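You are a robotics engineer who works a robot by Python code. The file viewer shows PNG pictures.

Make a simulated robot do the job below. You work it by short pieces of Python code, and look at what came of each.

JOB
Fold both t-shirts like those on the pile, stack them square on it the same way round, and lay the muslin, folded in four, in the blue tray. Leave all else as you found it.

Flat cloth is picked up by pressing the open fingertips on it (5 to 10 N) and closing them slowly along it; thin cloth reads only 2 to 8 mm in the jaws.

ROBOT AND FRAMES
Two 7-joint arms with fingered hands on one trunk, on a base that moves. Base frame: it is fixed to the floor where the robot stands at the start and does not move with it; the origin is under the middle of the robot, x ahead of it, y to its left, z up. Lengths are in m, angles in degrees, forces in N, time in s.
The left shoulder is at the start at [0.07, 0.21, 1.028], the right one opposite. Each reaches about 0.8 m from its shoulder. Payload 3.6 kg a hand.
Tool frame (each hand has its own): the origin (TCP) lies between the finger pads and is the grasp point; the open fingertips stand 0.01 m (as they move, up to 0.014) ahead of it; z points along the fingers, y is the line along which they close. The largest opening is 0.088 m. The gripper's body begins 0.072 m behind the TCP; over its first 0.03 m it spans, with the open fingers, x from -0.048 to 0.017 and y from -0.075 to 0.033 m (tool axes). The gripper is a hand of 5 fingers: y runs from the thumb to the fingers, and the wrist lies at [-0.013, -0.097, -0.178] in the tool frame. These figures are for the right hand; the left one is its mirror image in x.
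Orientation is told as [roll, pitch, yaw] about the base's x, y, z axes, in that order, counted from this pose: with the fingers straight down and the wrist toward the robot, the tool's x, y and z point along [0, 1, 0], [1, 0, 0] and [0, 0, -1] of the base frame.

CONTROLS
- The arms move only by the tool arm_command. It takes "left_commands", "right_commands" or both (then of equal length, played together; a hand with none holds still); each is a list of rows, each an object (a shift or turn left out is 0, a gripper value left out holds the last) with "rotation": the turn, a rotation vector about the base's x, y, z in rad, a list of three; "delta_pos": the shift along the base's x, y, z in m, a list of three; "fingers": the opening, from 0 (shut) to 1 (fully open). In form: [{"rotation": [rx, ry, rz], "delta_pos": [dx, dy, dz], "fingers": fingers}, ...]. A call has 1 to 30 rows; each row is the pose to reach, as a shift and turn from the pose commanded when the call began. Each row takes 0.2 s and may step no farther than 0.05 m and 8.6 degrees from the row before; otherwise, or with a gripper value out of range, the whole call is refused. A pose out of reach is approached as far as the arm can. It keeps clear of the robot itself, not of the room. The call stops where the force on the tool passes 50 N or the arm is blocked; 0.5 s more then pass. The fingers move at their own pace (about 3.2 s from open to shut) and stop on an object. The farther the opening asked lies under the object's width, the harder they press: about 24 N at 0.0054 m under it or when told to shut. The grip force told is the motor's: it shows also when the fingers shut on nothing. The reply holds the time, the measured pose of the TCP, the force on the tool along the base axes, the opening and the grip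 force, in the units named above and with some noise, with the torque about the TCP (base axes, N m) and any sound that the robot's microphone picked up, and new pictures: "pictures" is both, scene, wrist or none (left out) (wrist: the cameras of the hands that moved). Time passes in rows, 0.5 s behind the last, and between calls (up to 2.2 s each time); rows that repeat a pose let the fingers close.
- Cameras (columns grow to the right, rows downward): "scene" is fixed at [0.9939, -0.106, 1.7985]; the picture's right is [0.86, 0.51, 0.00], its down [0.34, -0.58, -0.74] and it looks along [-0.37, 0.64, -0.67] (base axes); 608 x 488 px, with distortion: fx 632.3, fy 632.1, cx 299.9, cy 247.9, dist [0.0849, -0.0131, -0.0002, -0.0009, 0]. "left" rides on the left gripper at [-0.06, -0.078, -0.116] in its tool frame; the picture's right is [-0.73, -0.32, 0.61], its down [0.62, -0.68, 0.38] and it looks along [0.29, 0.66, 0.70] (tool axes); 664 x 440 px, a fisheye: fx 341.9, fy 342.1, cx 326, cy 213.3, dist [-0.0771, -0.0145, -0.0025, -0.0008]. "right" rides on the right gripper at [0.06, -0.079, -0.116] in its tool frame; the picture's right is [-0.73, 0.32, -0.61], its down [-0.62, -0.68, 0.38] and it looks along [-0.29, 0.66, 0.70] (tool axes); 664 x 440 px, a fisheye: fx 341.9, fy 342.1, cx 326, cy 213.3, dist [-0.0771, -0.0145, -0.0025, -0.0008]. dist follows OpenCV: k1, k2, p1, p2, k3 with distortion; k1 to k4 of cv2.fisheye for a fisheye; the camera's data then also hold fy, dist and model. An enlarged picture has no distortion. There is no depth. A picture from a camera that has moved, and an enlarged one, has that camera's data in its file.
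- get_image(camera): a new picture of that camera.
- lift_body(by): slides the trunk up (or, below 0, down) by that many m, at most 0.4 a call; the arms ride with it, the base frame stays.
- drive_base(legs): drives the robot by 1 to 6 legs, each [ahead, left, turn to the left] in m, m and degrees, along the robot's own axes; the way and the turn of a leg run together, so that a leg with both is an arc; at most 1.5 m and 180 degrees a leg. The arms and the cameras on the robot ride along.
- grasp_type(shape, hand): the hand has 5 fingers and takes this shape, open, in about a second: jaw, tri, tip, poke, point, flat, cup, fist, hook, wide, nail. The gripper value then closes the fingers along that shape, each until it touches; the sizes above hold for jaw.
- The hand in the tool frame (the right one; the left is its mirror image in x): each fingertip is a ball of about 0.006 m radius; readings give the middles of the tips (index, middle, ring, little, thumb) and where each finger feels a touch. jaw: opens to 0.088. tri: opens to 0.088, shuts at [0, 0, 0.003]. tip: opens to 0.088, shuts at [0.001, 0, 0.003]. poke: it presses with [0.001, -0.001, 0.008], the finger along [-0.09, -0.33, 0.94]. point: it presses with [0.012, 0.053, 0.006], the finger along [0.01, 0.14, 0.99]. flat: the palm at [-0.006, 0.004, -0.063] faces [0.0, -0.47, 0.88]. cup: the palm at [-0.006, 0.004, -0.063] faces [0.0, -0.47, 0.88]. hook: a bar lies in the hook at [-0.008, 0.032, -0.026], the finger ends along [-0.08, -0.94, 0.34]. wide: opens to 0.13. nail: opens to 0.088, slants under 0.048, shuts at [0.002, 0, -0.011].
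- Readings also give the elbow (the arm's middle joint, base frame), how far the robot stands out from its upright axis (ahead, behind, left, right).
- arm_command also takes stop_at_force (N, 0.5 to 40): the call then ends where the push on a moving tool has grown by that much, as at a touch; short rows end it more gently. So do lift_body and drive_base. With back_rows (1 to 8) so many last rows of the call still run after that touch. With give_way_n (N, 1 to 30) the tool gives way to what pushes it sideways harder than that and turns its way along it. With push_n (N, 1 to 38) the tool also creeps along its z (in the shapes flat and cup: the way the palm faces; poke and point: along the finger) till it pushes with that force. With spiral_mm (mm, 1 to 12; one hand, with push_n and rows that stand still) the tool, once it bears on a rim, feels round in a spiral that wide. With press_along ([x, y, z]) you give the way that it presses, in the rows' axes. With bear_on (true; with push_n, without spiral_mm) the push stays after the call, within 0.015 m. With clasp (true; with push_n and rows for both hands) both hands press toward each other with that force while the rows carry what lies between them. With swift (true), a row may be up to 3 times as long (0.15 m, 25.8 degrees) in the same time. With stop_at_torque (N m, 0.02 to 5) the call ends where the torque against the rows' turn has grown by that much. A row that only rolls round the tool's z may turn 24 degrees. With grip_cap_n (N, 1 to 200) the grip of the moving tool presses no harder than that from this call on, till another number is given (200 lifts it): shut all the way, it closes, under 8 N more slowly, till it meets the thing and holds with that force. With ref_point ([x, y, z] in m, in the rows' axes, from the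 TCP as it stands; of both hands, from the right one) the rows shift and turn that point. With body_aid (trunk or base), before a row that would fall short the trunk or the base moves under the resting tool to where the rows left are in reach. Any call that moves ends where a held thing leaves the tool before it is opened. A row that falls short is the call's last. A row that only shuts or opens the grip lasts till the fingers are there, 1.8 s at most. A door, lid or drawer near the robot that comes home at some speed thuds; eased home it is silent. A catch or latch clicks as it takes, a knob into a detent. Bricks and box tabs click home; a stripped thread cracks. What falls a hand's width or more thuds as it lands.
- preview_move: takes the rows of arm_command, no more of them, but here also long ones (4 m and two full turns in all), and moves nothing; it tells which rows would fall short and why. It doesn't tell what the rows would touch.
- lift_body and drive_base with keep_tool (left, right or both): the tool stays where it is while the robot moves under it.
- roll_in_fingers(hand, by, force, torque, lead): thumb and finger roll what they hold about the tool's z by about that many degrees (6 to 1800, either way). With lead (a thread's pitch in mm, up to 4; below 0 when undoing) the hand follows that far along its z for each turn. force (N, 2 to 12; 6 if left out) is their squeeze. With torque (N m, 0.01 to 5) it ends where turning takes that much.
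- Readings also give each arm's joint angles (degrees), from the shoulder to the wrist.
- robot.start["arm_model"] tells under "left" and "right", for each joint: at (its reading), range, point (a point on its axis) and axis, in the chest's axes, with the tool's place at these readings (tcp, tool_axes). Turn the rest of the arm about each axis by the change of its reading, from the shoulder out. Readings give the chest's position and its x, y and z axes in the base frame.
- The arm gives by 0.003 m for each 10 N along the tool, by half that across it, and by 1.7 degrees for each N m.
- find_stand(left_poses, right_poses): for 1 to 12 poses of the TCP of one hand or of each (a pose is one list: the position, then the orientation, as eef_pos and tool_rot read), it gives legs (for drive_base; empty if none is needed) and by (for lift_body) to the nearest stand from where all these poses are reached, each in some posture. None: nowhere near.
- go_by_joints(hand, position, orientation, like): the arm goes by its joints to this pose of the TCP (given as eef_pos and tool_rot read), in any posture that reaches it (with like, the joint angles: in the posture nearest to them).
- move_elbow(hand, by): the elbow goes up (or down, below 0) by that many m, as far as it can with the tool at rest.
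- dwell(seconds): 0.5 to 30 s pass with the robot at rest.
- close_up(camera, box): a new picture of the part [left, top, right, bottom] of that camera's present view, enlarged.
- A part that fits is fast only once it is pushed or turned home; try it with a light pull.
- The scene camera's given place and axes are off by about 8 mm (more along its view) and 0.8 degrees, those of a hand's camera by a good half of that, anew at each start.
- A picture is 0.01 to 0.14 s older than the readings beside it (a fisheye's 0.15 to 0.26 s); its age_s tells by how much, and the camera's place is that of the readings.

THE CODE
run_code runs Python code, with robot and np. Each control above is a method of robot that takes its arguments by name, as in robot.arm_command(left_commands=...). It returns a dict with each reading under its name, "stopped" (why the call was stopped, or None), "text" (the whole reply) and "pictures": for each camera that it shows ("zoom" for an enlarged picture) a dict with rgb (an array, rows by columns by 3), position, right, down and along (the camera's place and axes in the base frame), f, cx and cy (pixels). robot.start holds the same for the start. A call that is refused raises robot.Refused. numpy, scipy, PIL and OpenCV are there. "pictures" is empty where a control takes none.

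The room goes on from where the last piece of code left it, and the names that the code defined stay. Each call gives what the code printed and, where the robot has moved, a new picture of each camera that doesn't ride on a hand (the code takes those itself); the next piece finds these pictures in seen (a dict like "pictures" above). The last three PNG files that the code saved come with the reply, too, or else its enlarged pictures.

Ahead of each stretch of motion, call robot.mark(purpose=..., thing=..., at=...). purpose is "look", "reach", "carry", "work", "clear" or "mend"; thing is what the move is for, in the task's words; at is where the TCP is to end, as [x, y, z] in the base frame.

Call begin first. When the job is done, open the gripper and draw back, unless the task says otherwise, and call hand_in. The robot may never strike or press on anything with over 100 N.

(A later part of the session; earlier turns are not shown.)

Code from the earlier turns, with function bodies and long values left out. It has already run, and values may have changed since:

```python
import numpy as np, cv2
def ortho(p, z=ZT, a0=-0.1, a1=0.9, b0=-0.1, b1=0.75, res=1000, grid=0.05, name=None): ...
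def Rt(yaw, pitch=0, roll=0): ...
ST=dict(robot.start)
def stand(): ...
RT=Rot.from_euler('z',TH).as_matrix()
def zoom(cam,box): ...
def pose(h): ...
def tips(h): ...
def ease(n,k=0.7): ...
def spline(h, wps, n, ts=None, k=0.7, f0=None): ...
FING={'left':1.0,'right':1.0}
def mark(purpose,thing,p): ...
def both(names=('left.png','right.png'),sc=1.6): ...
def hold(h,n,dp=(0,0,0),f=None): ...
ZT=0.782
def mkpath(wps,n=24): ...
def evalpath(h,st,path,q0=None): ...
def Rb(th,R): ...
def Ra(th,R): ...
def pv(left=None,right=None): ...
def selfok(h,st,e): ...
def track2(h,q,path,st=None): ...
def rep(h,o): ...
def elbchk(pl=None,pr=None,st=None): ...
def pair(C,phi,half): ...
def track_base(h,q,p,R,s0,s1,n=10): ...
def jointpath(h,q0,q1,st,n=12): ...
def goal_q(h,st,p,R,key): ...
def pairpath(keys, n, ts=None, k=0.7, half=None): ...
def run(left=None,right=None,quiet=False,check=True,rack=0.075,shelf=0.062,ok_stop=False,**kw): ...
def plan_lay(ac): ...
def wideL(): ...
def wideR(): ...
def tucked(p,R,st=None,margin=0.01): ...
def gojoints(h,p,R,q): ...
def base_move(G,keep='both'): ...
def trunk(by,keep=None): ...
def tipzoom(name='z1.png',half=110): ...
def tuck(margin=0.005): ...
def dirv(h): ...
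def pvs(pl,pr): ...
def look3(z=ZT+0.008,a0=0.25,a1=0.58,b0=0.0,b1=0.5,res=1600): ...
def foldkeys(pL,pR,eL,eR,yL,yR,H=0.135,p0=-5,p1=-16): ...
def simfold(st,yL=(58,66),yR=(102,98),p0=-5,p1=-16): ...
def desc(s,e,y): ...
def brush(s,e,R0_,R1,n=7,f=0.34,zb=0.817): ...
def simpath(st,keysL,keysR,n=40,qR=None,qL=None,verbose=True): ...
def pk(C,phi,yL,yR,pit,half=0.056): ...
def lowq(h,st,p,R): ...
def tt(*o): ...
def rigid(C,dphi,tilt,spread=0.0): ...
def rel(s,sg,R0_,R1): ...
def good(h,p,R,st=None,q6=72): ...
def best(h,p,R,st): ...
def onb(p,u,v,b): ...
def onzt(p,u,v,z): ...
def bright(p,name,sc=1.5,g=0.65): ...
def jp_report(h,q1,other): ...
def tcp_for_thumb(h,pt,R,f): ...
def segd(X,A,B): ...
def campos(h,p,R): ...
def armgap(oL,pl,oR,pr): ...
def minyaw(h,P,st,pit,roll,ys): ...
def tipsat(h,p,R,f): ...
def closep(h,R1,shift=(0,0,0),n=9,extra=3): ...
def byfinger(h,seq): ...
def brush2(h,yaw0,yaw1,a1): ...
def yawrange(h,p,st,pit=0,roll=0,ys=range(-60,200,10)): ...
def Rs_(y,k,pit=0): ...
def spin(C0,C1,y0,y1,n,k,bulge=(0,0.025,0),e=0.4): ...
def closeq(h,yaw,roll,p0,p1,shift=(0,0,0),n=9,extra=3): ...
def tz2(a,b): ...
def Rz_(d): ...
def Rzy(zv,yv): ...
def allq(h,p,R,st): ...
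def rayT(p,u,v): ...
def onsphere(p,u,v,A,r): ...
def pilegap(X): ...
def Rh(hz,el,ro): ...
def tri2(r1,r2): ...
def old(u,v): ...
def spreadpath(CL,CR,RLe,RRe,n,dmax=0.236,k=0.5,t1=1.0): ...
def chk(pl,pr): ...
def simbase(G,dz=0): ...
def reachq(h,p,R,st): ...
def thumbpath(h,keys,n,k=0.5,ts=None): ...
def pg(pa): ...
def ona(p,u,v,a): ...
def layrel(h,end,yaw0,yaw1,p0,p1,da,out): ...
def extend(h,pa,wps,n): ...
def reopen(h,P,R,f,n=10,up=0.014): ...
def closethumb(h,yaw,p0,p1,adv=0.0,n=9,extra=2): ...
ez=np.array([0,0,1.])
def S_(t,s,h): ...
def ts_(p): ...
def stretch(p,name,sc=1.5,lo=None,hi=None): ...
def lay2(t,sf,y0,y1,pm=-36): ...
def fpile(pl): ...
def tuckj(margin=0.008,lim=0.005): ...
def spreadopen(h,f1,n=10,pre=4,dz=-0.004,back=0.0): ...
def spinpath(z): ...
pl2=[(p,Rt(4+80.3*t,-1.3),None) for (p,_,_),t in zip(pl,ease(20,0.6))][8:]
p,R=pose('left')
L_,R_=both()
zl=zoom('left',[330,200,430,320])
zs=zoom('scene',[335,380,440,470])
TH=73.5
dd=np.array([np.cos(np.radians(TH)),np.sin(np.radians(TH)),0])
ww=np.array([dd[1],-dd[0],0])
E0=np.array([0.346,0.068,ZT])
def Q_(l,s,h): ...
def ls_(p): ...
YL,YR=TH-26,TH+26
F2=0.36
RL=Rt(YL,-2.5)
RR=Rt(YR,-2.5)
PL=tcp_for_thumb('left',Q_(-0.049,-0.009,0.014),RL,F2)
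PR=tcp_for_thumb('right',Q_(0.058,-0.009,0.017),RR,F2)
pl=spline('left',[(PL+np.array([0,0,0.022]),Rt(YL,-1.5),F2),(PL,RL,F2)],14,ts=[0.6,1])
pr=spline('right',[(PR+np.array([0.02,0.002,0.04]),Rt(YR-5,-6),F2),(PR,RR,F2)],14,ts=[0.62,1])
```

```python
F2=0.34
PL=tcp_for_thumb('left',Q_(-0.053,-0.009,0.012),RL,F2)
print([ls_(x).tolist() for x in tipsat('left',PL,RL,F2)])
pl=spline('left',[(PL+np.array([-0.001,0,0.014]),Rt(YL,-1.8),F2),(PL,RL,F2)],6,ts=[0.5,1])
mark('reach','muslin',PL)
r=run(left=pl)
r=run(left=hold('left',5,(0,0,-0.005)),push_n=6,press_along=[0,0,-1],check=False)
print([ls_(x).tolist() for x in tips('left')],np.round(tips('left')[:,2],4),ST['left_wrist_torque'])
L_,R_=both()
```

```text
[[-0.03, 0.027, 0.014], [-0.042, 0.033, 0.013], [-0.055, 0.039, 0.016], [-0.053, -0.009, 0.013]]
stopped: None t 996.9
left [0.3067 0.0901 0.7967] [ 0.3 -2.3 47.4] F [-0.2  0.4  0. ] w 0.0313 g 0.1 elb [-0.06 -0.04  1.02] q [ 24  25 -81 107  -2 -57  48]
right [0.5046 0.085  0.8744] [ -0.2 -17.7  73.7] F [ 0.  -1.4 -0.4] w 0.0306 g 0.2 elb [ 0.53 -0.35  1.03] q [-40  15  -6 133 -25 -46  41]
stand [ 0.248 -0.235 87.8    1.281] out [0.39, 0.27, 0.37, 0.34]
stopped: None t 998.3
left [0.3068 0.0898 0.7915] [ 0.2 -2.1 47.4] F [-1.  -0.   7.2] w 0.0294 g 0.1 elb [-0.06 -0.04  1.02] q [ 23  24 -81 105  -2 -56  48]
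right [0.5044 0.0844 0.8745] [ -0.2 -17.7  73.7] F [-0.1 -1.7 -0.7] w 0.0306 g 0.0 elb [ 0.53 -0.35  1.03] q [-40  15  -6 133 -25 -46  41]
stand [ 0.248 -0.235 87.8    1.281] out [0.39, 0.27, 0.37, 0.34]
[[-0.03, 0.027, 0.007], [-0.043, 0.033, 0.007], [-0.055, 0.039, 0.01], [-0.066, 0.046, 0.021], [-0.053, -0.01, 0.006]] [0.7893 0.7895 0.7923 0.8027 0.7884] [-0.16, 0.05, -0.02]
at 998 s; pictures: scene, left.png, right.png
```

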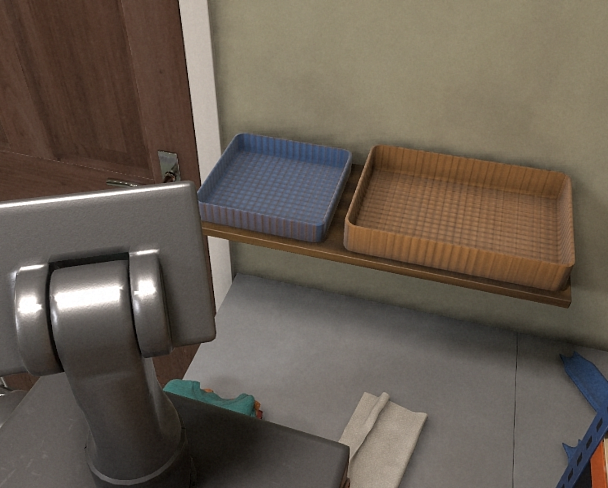

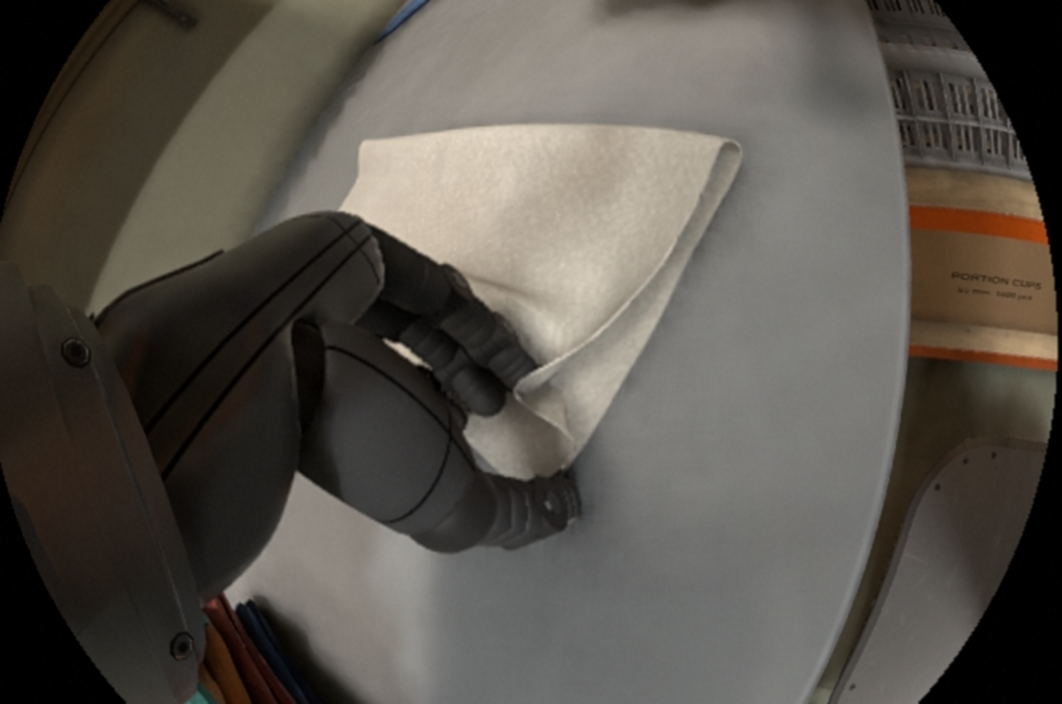

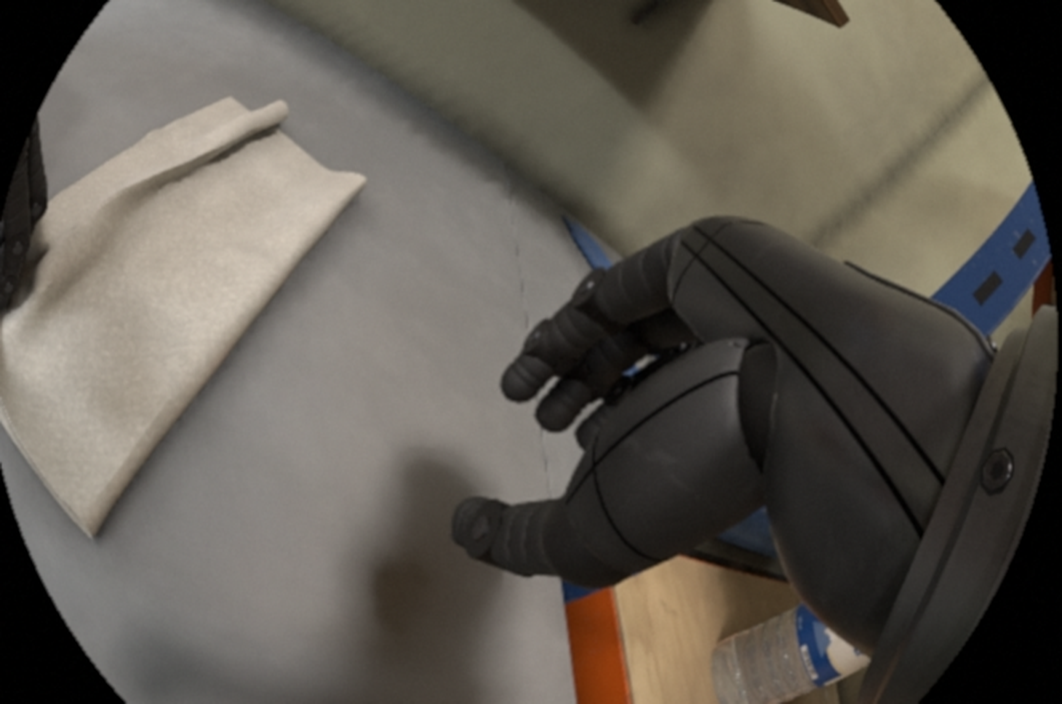

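```python
p,R=pose('left')
pre=[(p+np.array([0,0,-0.0004]),Rt(YL,-0.7),F2)]*3
path=pre+[(q+np.array([0,0,-0.0004]),R1,f) for q,R1,f in closethumb('left',YL,-0.7,-2.0,0.010,n=12,extra=2)[1:]]
r=run(left=path,push_n=7,press_along=[0,0,-1],check=False,ok_stop=True)
print([ls_(x).tolist() for x in tips('left')])
L_,R_=both()
zl=zoom('left',[280,190,420,330]); bright(zl,'z1.png',1.2,0.7)
```

```text
stopped: None t 1002.2
left [0.3044 0.0871 0.7903] [-0.3 -2.7 47.4] F [1.3 1.5 8.1] w 0.0065 g 12.4 elb [-0.06 -0.04  1.01] q [ 22  25 -81 106  -2 -55  48]
right [0.5046 0.0845 0.8745] [ -0.2 -17.7  73.7] F [-0.1 -1.7 -0.3] w 0.0306 g 0.0 elb [ 0.53 -0.35  1.03] q [-40  15  -6 133 -25 -46  41]
stand [ 0.248 -0.235 87.8    1.281] out [0.38, 0.27, 0.38, 0.34]
[[-0.037, 0.013, 0.006], [-0.051, 0.017, 0.006], [-0.065, 0.02, 0.009], [-0.075, 0.028, 0.018], [-0.045, 0.005, 0.01]]
at 1002 s; pictures: scene, left.png, right.png, z1.png
```

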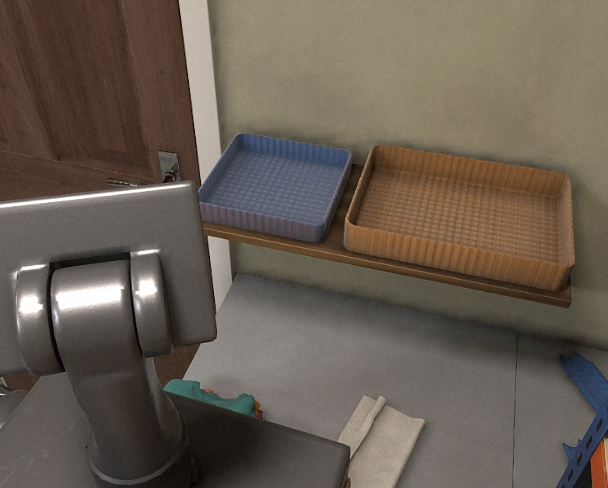

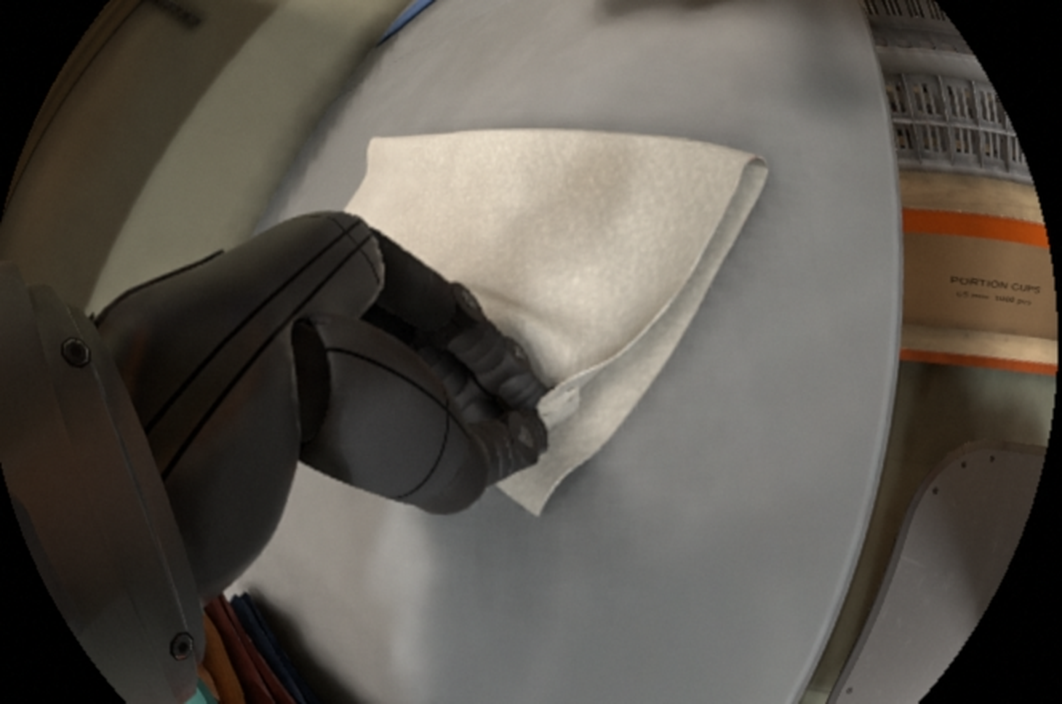

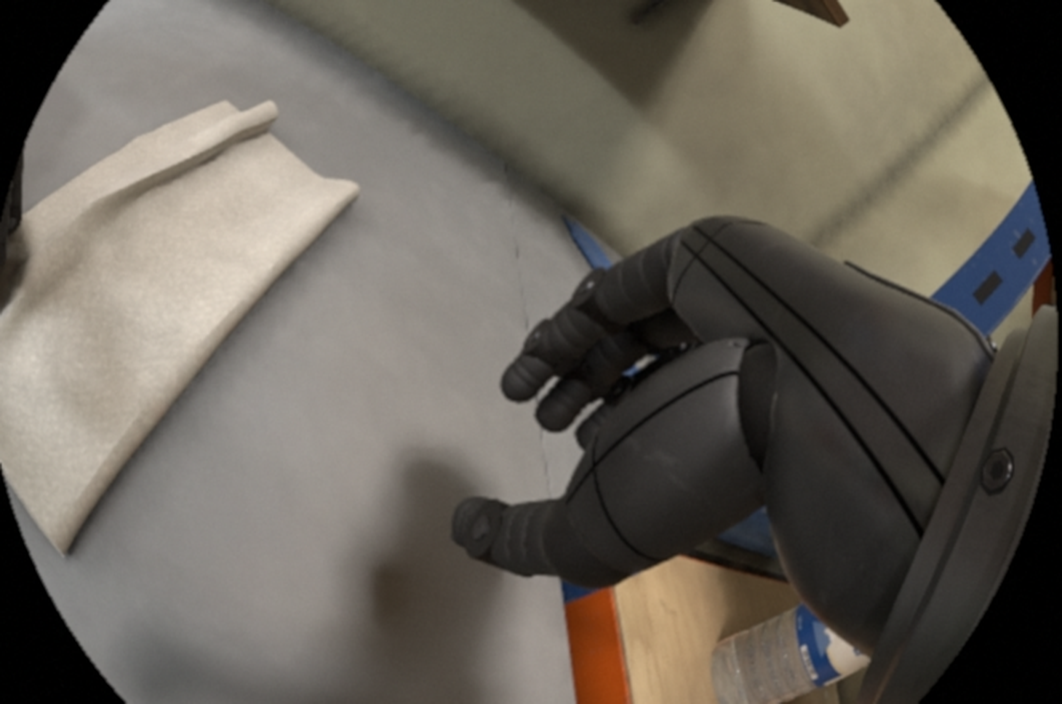

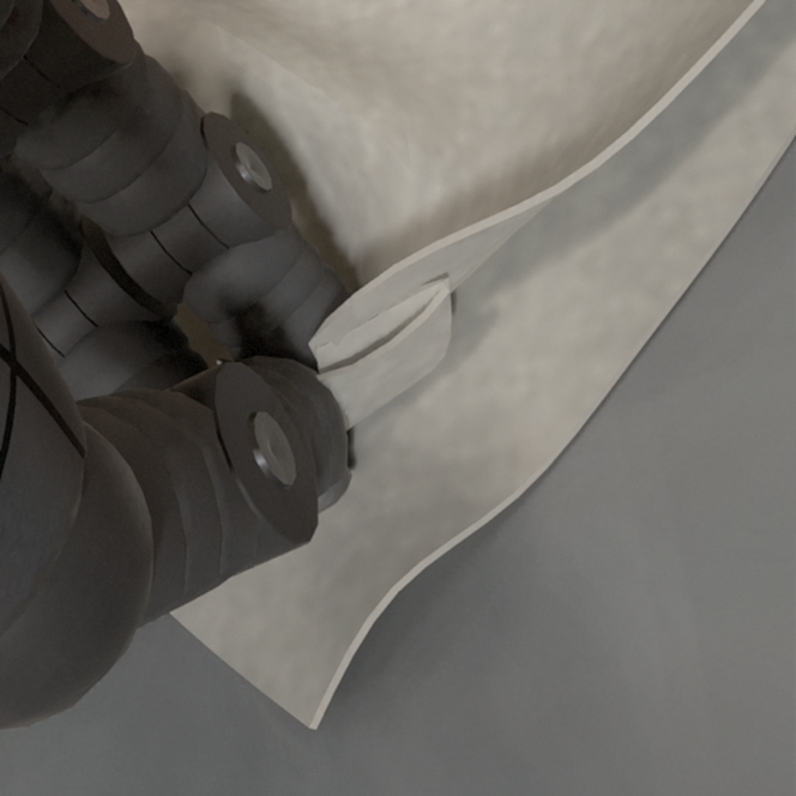

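```python
p,R=pose('left'); f0=p+R@np.array([0,0.0065,0.002]); FING['left']=0.0
seq=[]
for i in range(1,11):
    t=i/10; f=0.38*t; seq.append((f0+np.array([0,0,0.0002]),Rt(YL,-2.7+5.7*np.sin(np.pi*min(1,t)*0.5)),f))
path=byfinger('left',seq); path+= [path[-1]]
mark('mend','muslin',path[-1][0])
r=run(left=path,push_n=4,press_along=[0,0,-1],check=False,ok_stop=True)
print([ls_(x).tolist() for x in tips('left')],np.round(tips('left')[:,2],4),ST['left_wrist_torque'])
L_,R_=both(names=('left.png',None))
zl=zoom('left',[280,210,420,350]); bright(zl,'z1.png',1.2,0.7)
```

```text
stopped: None t 1005.0
left [0.2927 0.075  0.7929] [ 0.2  3.  47.6] F [1.  1.3 4. ] w 0.0359 g 0.0 elb [-0.06 -0.04  1.02] q [ 24  26 -81 108   3 -62  46]
right [0.5047 0.0851 0.8743] [ -0.2 -17.7  73.7] F [-0.2 -1.7 -0.4] w 0.0306 g 0.0 elb [ 0.53 -0.35  1.03] q [-39  15  -6 133 -25 -46  41]
stand [ 0.248 -0.235 87.8    1.281] out [0.37, 0.27, 0.38, 0.34]
[[-0.038, 0.011, 0.007], [-0.05, 0.018, 0.007], [-0.064, 0.023, 0.01], [-0.075, 0.029, 0.019], [-0.063, -0.029, 0.009]] [0.7889 0.7886 0.7924 0.8014 0.7914] [0.1, 0.02, -0.02]
at 1005 s; pictures: scene, left.png, z1.png
```

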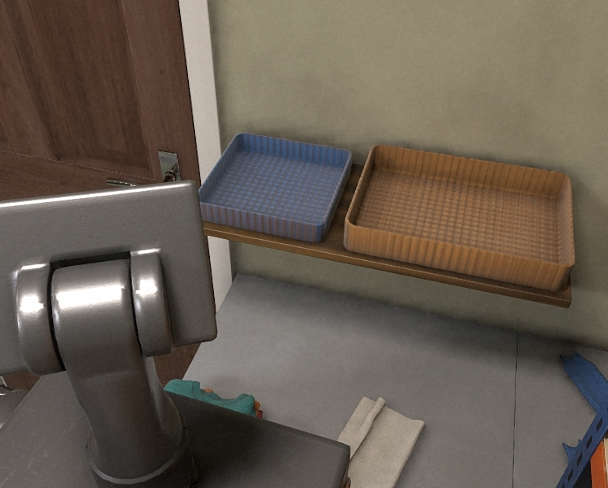

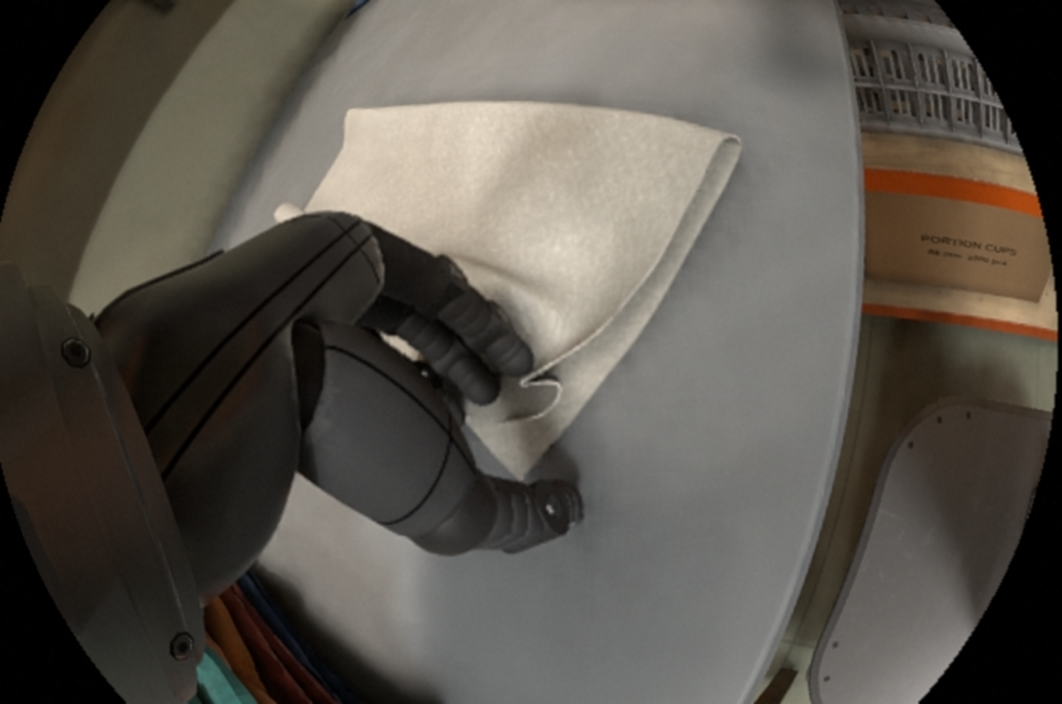

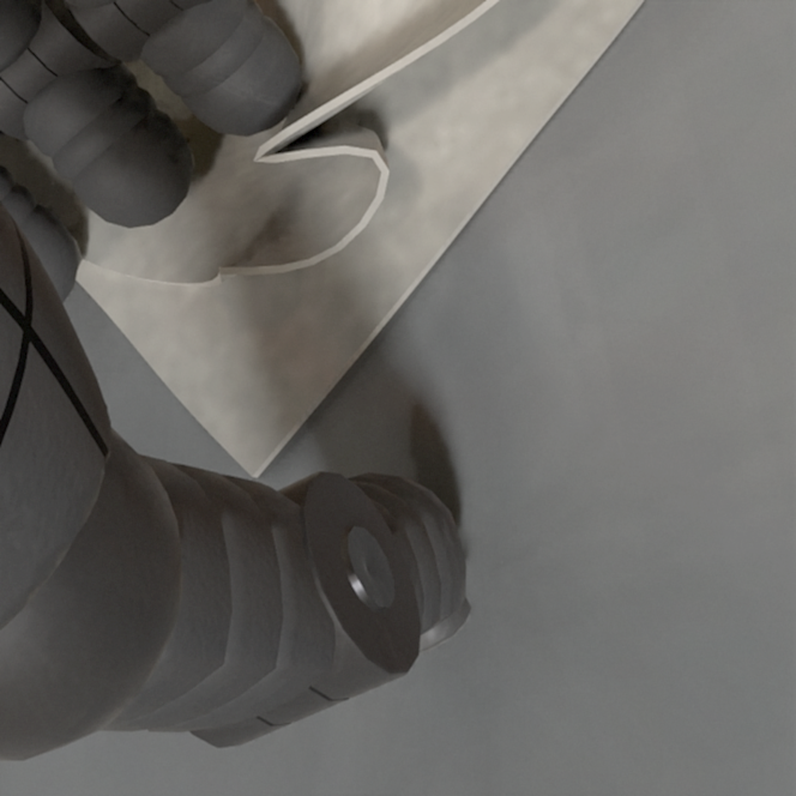

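```python
def share(h):
    tq=np.array(ST[h+'_wrist_torque']); F=np.array(ST[h+'_force']); d=RT@dirv(h)
    ax=np.cross(d,[0,0,1.]); lever=(tq@ax)/max(F[2],0.5); return round(float(lever),4),round(float(F[2]),1)
p,R=pose('left'); f0=p+R@np.array([0,0.0065+0.0435*0.38,0.002])
path=byfinger('left',[(f0+np.array([0,0,-0.0005]),Rt(YL,pt),0.38) for pt in (1.5,0,-1.2,-1.2,-1.2,-1.2)])
r=run(left=path,push_n=8,press_along=[0,0,-1],check=False)
print(np.round(tips('left')[:,2],4),ST['left_wrist_torque'],share('left'))
```

```text
stopped: None t 1006.6
left [0.2931 0.075  0.791 ] [ 0.2 -1.1 47.5] F [1.1 1.6 8.1] w 0.0326 g 0.1 elb [-0.07 -0.05  1.02] q [ 21  27 -81 108  -2 -57  48]
right [0.5046 0.0848 0.8743] [ -0.2 -17.7  73.7] F [-0.1 -1.8 -0.3] w 0.0306 g 0.0 elb [ 0.53 -0.35  1.03] q [-39  15  -6 133 -25 -46  41]
stand [ 0.248 -0.235 87.8    1.281] out [0.37, 0.27, 0.38, 0.34]
[0.7887 0.7888 0.7922 0.8012 0.7879] [0.19, -0.02, 0.02] (0.022, 8.1)
at 1007 s; pictures: scene
```

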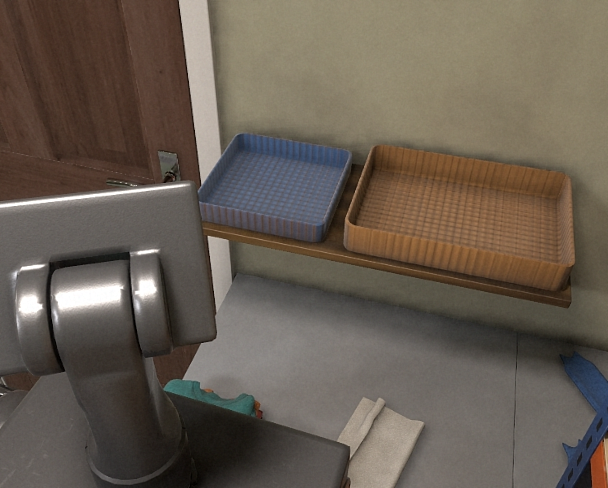

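```python
p,R=pose('left'); f0=p+R@np.array([0,0.0065+0.0435*0.38,0.002])
path=byfinger('left',[(f0,Rt(YL,pt),0.38) for pt in (-2.3,-2.3,-2.3)])
r=run(left=path,push_n=8,press_along=[0,0,-1],check=False)
print(np.round(tips('left')[:,2],4),ST['left_wrist_torque'],share('left'))
```

```text
stopped: None t 1007.8
left [0.2926 0.0742 0.7913] [-0.4 -1.9 47.5] F [-0.4  0.5  7.8] w 0.0318 g 0.0 elb [-0.07 -0.05  1.02] q [ 21  27 -81 109  -3 -56  48]
right [0.5046 0.0846 0.8745] [ -0.2 -17.7  73.7] F [-0.1 -1.9 -0.4] w 0.0306 g 0.1 elb [ 0.53 -0.35  1.03] q [-39  15  -6 133 -25 -46  41]
stand [ 0.248 -0.235 87.8    1.281] out [0.37, 0.27, 0.39, 0.34]
[0.7874 0.7877 0.7926 0.8014 0.7878] [-0.08, -0.03, -0.02] (-0.0074, 7.8)
at 1008 s; pictures: scene
```

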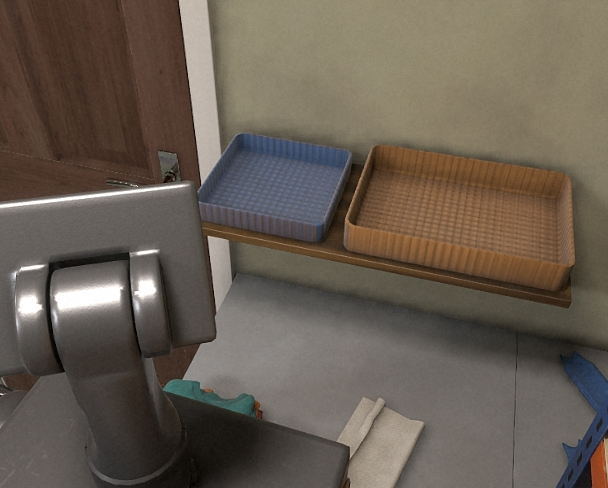

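```python
def pit(f,base=0.0019,rise=0.003): return -min(15,np.degrees(np.arctan((base+rise*max(0,1-f/0.14))/(0.013+0.087*f))))
p,R=pose('left'); f0=p+R@np.array([0,0.0065+0.0435*0.38,0.002])
path=byfinger('left',[(f0,Rt(YL,pit(f)),f) for f in np.linspace(0.38,0.11,9)[1:]]); path+=[path[-1]]
r=run(left=path,push_n=8,press_along=[0,0,-1],check=False,ok_stop=True)
print([ls_(x).tolist() for x in tips('left')],np.round(tips('left')[:,2],4),share('left'))
zl=zoom('left',[280,200,420,340]); bright(zl,'z1.png',1.2,0.7)
```

```text
stopped: None t 1010.2
left [0.3    0.0824 0.7893] [ 0.3 -6.7 47.3] F [-0.9 -0.7  9.2] w 0.0094 g 4.0 elb [-0.07 -0.06  1.01] q [ 19  27 -80 107  -9 -52  50]
right [0.5043 0.0843 0.8746] [ -0.2 -17.7  73.7] F [-0.  -1.6  0. ] w 0.0306 g 0.0 elb [ 0.53 -0.35  1.03] q [-39  15  -6 133 -25 -46  41]
stand [ 0.248 -0.235 87.8    1.281] out [0.37, 0.27, 0.39, 0.34]
[[-0.04, 0.007, 0.006], [-0.053, 0.012, 0.007], [-0.066, 0.016, 0.009], [-0.077, 0.023, 0.018], [-0.048, -0.003, 0.007]] [0.7884 0.7889 0.7906 0.8004 0.7889] (0.0088, 9.2)
at 1010 s; pictures: scene, z1.png
```

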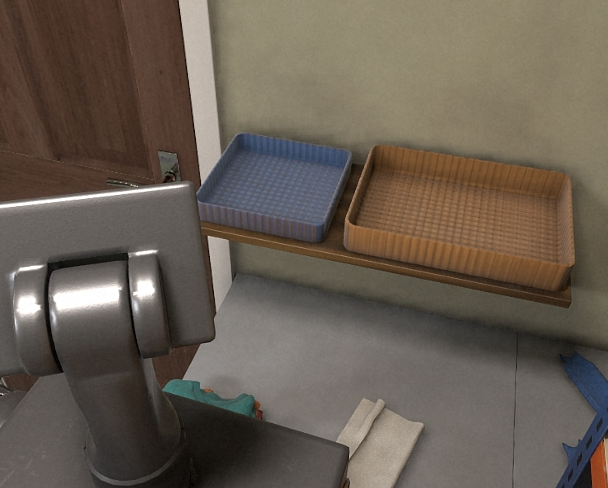

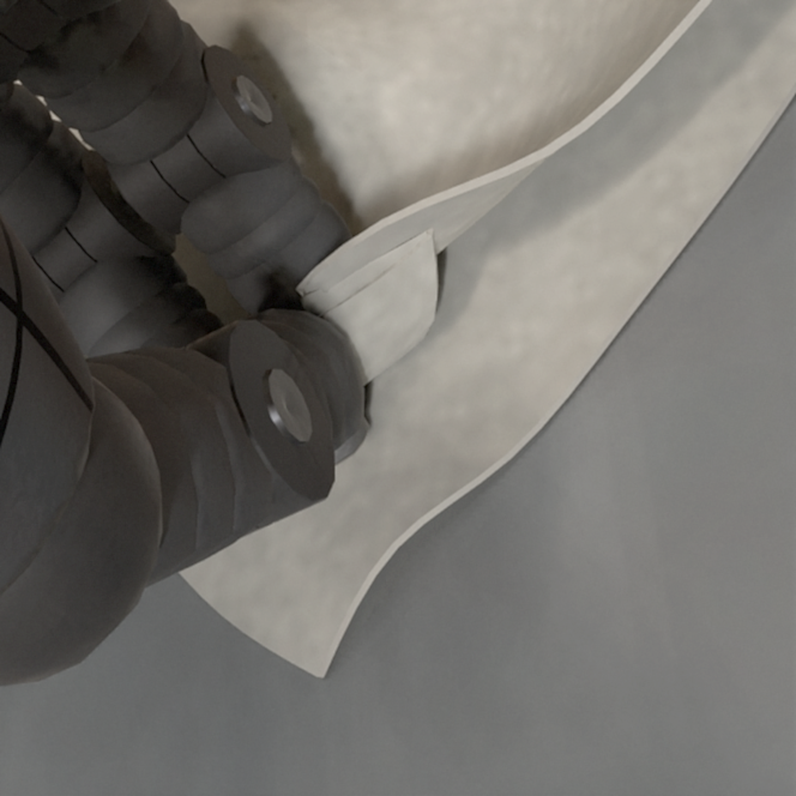

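```python
for z in (0.783,0.787):
    print(z,[ls_(onzt(zl,u/1.2,v/1.2,z)).tolist()[:2] for u,v in((322,677),(180,574),(395,552),(530,440),(790,105))])
p,R=pose('left'); g=0.0065+0.0435*0.11; f0=p+R@np.array([0,g,0.002]); print(ls_(f0))
for f in (0.25,0.3):
    q=byfinger('left',[(f0,Rt(YL,-1.5),f)])[0]; print(f,[ls_(x).tolist()[:2] for x in tipsat('left',*q)])
```

```text
0.783 [[-0.068, -0.015], [-0.069, 0.006], [-0.056, -0.015], [-0.042, -0.02], [-0.01, -0.024]]
0.787 [[-0.067, -0.018], [-0.068, 0.002], [-0.055, -0.017], [-0.042, -0.023], [-0.011, -0.027]]
[-0.043  0.011  0.007]
0.25 [[-0.039, 0.009], [-0.051, 0.015], [-0.064, 0.021], [-0.058, -0.02]]
0.3 [[-0.039, 0.009], [-0.051, 0.015], [-0.064, 0.021], [-0.06, -0.024]]
at 1010 s; pictures: none, as the robot has not moved
```

```python
RL=Rt(YL,-0.8); PL=tcp_for_thumb('left',Q_(-0.054,-0.012,0.0115),RL,0.36)
p,R=pose('left'); path=[]
for i in range(1,9):
    t=i/8; s=np.clip((t-0.15)/0.7,0,1); q=p*(1-s)+PL*s; q[2]=p[2]+(PL[2]-p[2])*min(1,2*t)+0.011*np.sin(np.pi*t)
    path.append((q,Rt(YL,-6.7+5.9*min(1,t*1.5)),0.11+0.25*min(1,t*2.2)))
r=run(left=path,ok_stop=True)
r=run(left=hold('left',6,(0,0,-0.004)),push_n=8,press_along=[0,0,-1],check=False)
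print([ls_(x).tolist() for x in tips('left')],np.round(tips('left')[:,2],4),share('left'))
zl=zoom('left',[280,200,420,340]); bright(zl,'z1.png',1.2,0.7)
```

```text
stopped: None t 1012.3
left [0.3059 0.0888 0.793 ] [ 0.  -0.8 47.4] F [-0.6  0.2 -0.4] w 0.0313 g 0.0 elb [-0.05 -0.04  1.01] q [ 23  24 -80 106   0 -58  46]
right [0.5046 0.0851 0.8743] [ -0.2 -17.7  73.7] F [-0.1 -1.9  0.1] w 0.0306 g 0.1 elb [ 0.53 -0.35  1.03] q [-39  15  -6 133 -25 -46  41]
stand [ 0.248 -0.235 87.8    1.281] out [0.39, 0.27, 0.37, 0.34]
stopped: None t 1013.8
left [0.3059 0.089  0.7917] [-0.1 -0.6 47.4] F [-0.6 -0.4  6. ] w 0.0308 g 0.0 elb [-0.05 -0.04  1.01] q [ 23  24 -80 106   1 -58  46]
right [0.5045 0.0848 0.8744] [ -0.2 -17.7  73.7] F [ 0.8 -1.3  0.3] w 0.0306 g 0.1 elb [ 0.53 -0.35  1.03] q [-39  15  -6 133 -25 -46  41]
stand [ 0.248 -0.235 87.8    1.281] out [0.39, 0.27, 0.37, 0.34]
[[-0.03, 0.025, 0.006], [-0.043, 0.032, 0.007], [-0.056, 0.039, 0.01], [-0.067, 0.045, 0.021], [-0.054, -0.011, 0.006]] [0.7875 0.7892 0.7916 0.8026 0.7884] (-0.0157, 6.0)
at 1014 s; pictures: scene, z1.png
```

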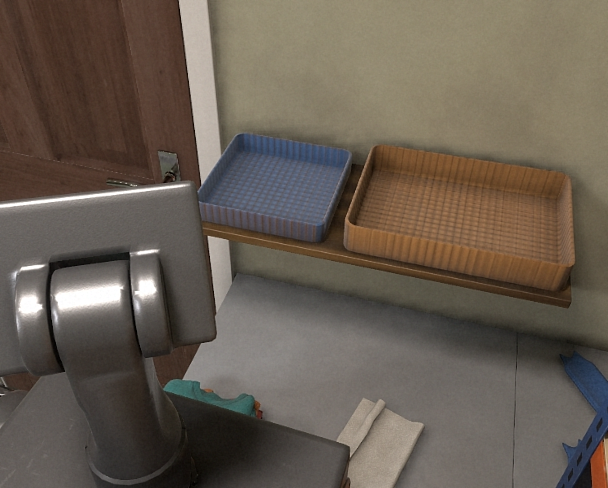

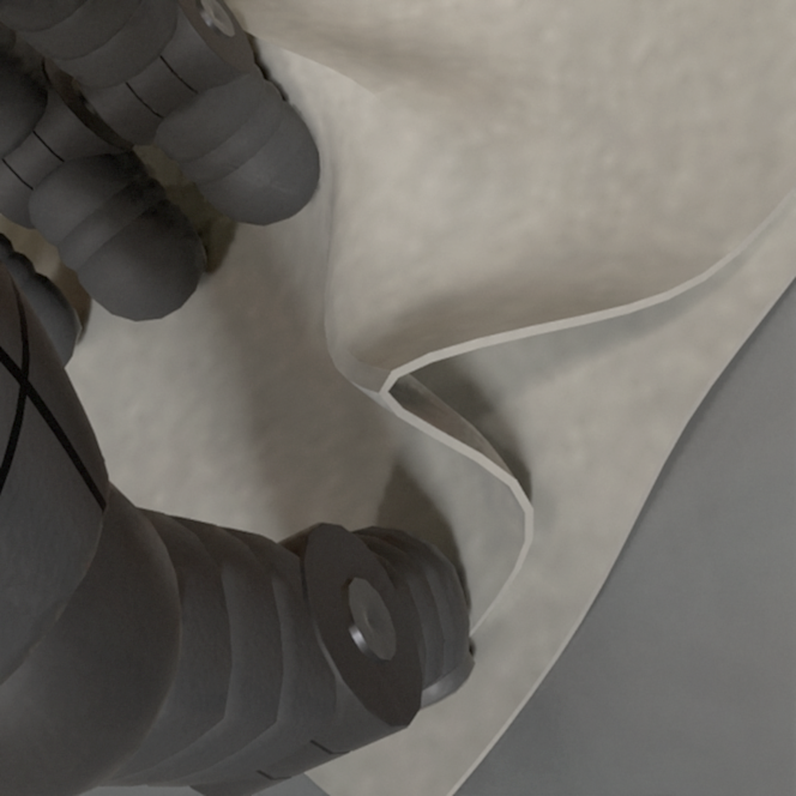

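```python
p,R=pose('left')
r=run(left=[(p+np.array([0,0,-0.0005]),Rt(YL,-0.1),0.36)]*3,push_n=9,press_along=[0,0,-1],check=False,quiet=True)
print(share('left'),np.round(tips('left')[:,2],4))
lv=share('left')[0]; pt=-0.1+(0.3 if lv<-0.01 else (-0.3 if lv>0.012 else 0))
p,R=pose('left'); t0=p+R@np.array([0,-(0.0065+0.0435*0.36),0.002])
path=[(tcp_for_thumb('left',t0,Rt(YL,pt),f),Rt(YL,pt),f) for f in np.linspace(0.36,0.16,8)[1:]]; path+=[path[-1]]
r=run(left=path,push_n=9,press_along=[0,0,-1],check=False,ok_stop=True)
print([ls_(x).tolist() for x in tips('left')],np.round(tips('left')[:,2],4),share('left'))
zl=zoom('left',[280,200,440,360]); bright(zl,'z1.png',1.2,0.7)
```

```text
(-0.0081, 8.3) [0.7883 0.7887 0.7911 0.8021 0.7889]
stopped: None t 1016.8
left [0.3014 0.0839 0.7902] [ 0.  -0.6 47.4] F [ 1.2  2.1 10.4] w 0.0122 g 1.8 elb [-0.06 -0.04  1.01] q [ 22  25 -80 106   0 -57  46]
right [0.5047 0.0848 0.8744] [ -0.2 -17.7  73.7] F [ 1.1 -1.4  0.3] w 0.0306 g 0.1 elb [ 0.53 -0.35  1.03] q [-39  15  -6 133 -25 -46  41]
stand [ 0.248 -0.235 87.8    1.281] out [0.37, 0.27, 0.37, 0.34]
[[-0.038, 0.008, 0.005], [-0.051, 0.018, 0.006], [-0.065, 0.019, 0.008], [-0.076, 0.026, 0.018], [-0.051, -0.004, 0.006]] [0.7869 0.7882 0.7901 0.8    0.7881] (0.0168, 10.4)
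at 1017 s; pictures: scene, z1.png
```

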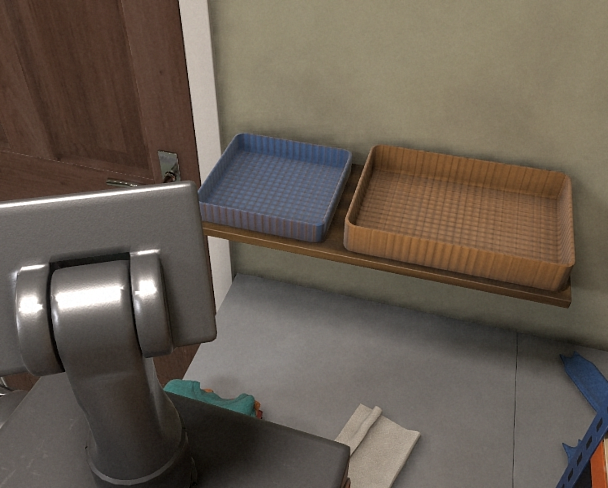

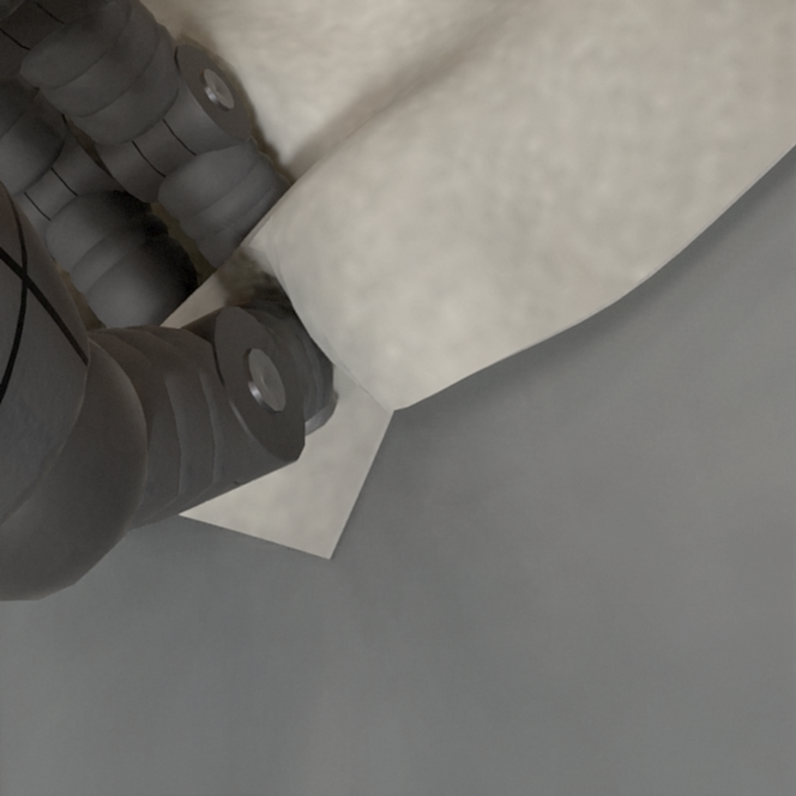

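```python
p,R=pose('left'); t0=p+R@np.array([0,-(0.0065+0.0435*0.16),0.002])
path=[(tcp_for_thumb('left',t0+0.002*t*dirv('left'),Rt(YL,-0.6-6*t),0.16*(1-t)),Rt(YL,-0.6-6*t),0.16*(1-t)) for t in np.linspace(0,1,6)[1:]]; path+=[path[-1]]*2
r=run(left=path,push_n=6,press_along=[0,0,-1],check=False,ok_stop=True)
print([ls_(x).tolist() for x in tips('left')])
L_,R_=both()
ortho(L_,z=ZT+0.004,a0=0.24,a1=0.50,b0=0.0,b1=0.20,res=3600,grid=0.02,name='o2.png');
```

```text
stopped: None t 1018.5
left [0.2975 0.0795 0.7896] [-0.1 -6.3 47.4] F [0.5 1.7 5.8] w 0.0082 g 11.8 elb [-0.07 -0.06  1.01] q [ 18  28 -79 108  -8 -52  49]
right [0.5044 0.0849 0.8744] [ -0.2 -17.7  73.7] F [ 0.8 -1.5  0.3] w 0.0306 g 0.1 elb [ 0.53 -0.35  1.03] q [-39  15  -6 133 -25 -46  41]
stand [ 0.248 -0.235 87.8    1.281] out [0.37, 0.27, 0.39, 0.34]
[[-0.042, 0.002, 0.007], [-0.054, 0.009, 0.006], [-0.067, 0.012, 0.008], [-0.081, 0.017, 0.018], [-0.051, -0.006, 0.008]]
at 1019 s; pictures: scene, left.png, right.png, o2.png
```

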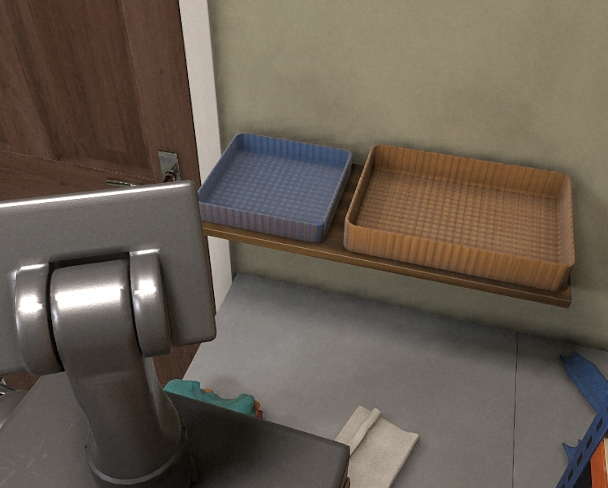

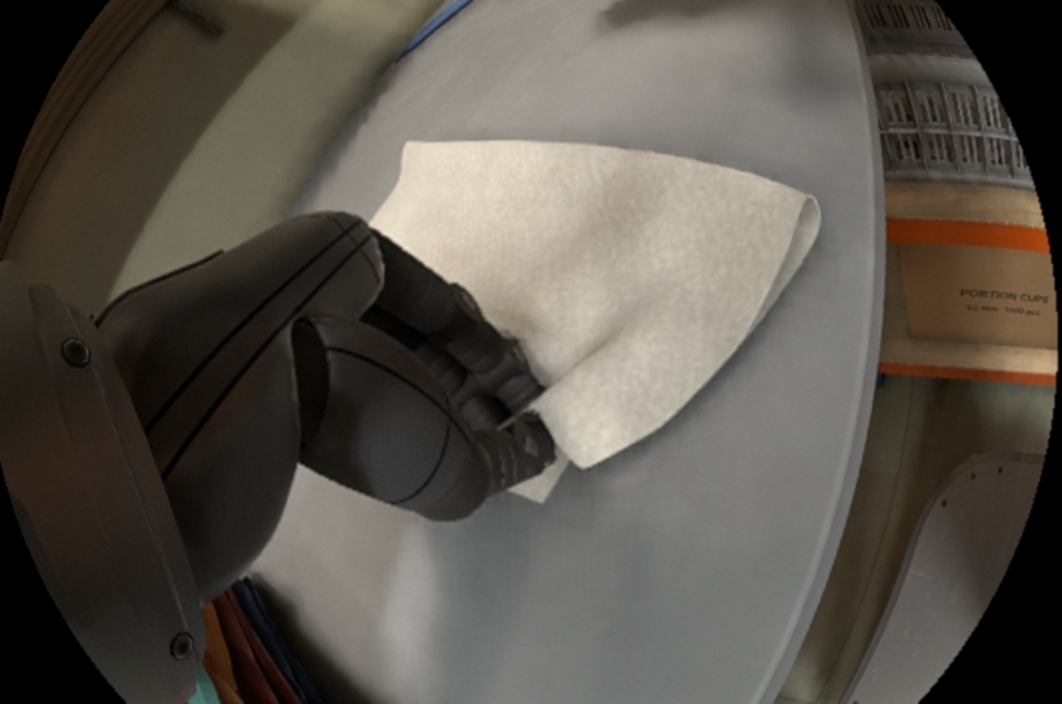

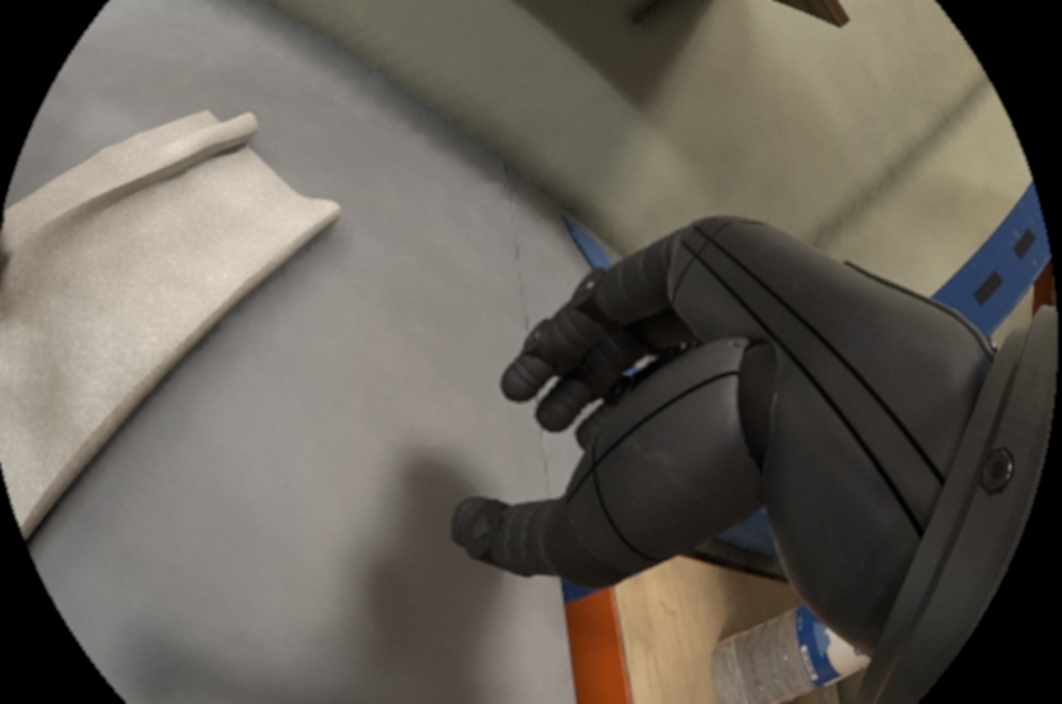

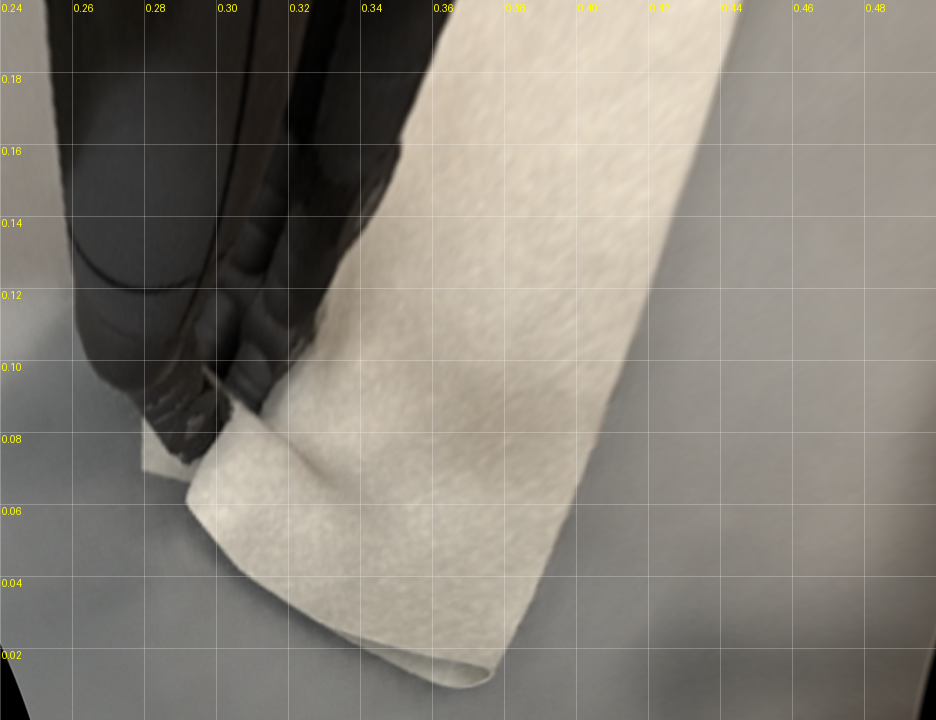

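```python
zl=zoom('left',[440,95,540,215]); bright(zl,'z1.png',1.3,0.9)
zr=zoom('right',[0,290,90,380]); bright(zr,'z2.png',1.3,0.9)
for st in (stand(),(0.228,-0.295,88,1.28),(0.22,-0.32,88,1.28)):
    print(st,[best('right',p,Rt(y,pt),st) for p,y,pt in(((0.368,0.015,0.797),96,-12),((0.41,0.14,0.90),96,-20),((0.455,0.27,0.80),96,-10))],
      [reachq('left',p,Rt(y,pt),st) for p,y,pt in(((0.2975,0.0795,0.79),47,-6),((0.36,0.27,0.80),45,-12),((0.375,0.315,0.80),45,-15))])
```

```text
(np.float64(0.2482), np.float64(-0.2354), 87.8, 1.2811) [(np.float64(0.179), [0.41, -0.39, 1.06], 121, -24), (np.float64(0.156), [0.46, -0.3, 1.0], 131, -45), (np.float64(0.136), [0.49, -0.15, 0.98], 92, -45)] [(40, 107, -59, -48), (40, 70, -37, -25), (53, 55, -29, 29)]
(0.228, -0.295, 88, 1.28) [(np.float64(0.185), [0.42, -0.4, 1.02], 119, -33), (np.float64(0.165), [0.46, -0.3, 0.98], 123, -49), (np.float64(0.137), [0.42, -0.14, 0.99], 78, -45)] [(38, 98, -49, -48), (60, 47, -30, 30), None]
(0.22, -0.32, 88, 1.28) [(np.float64(0.187), [0.43, -0.4, 1.01], 117, -35), (np.float64(0.171), [0.46, -0.3, 0.97], 119, -50), (np.float64(0.139), [0.36, 0.03, 1.2], 71, -40)] [(38, 93, -48, -44), (59, 29, -23, 23), None]
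at 1019 s; pictures: z1.png, z2.png
```

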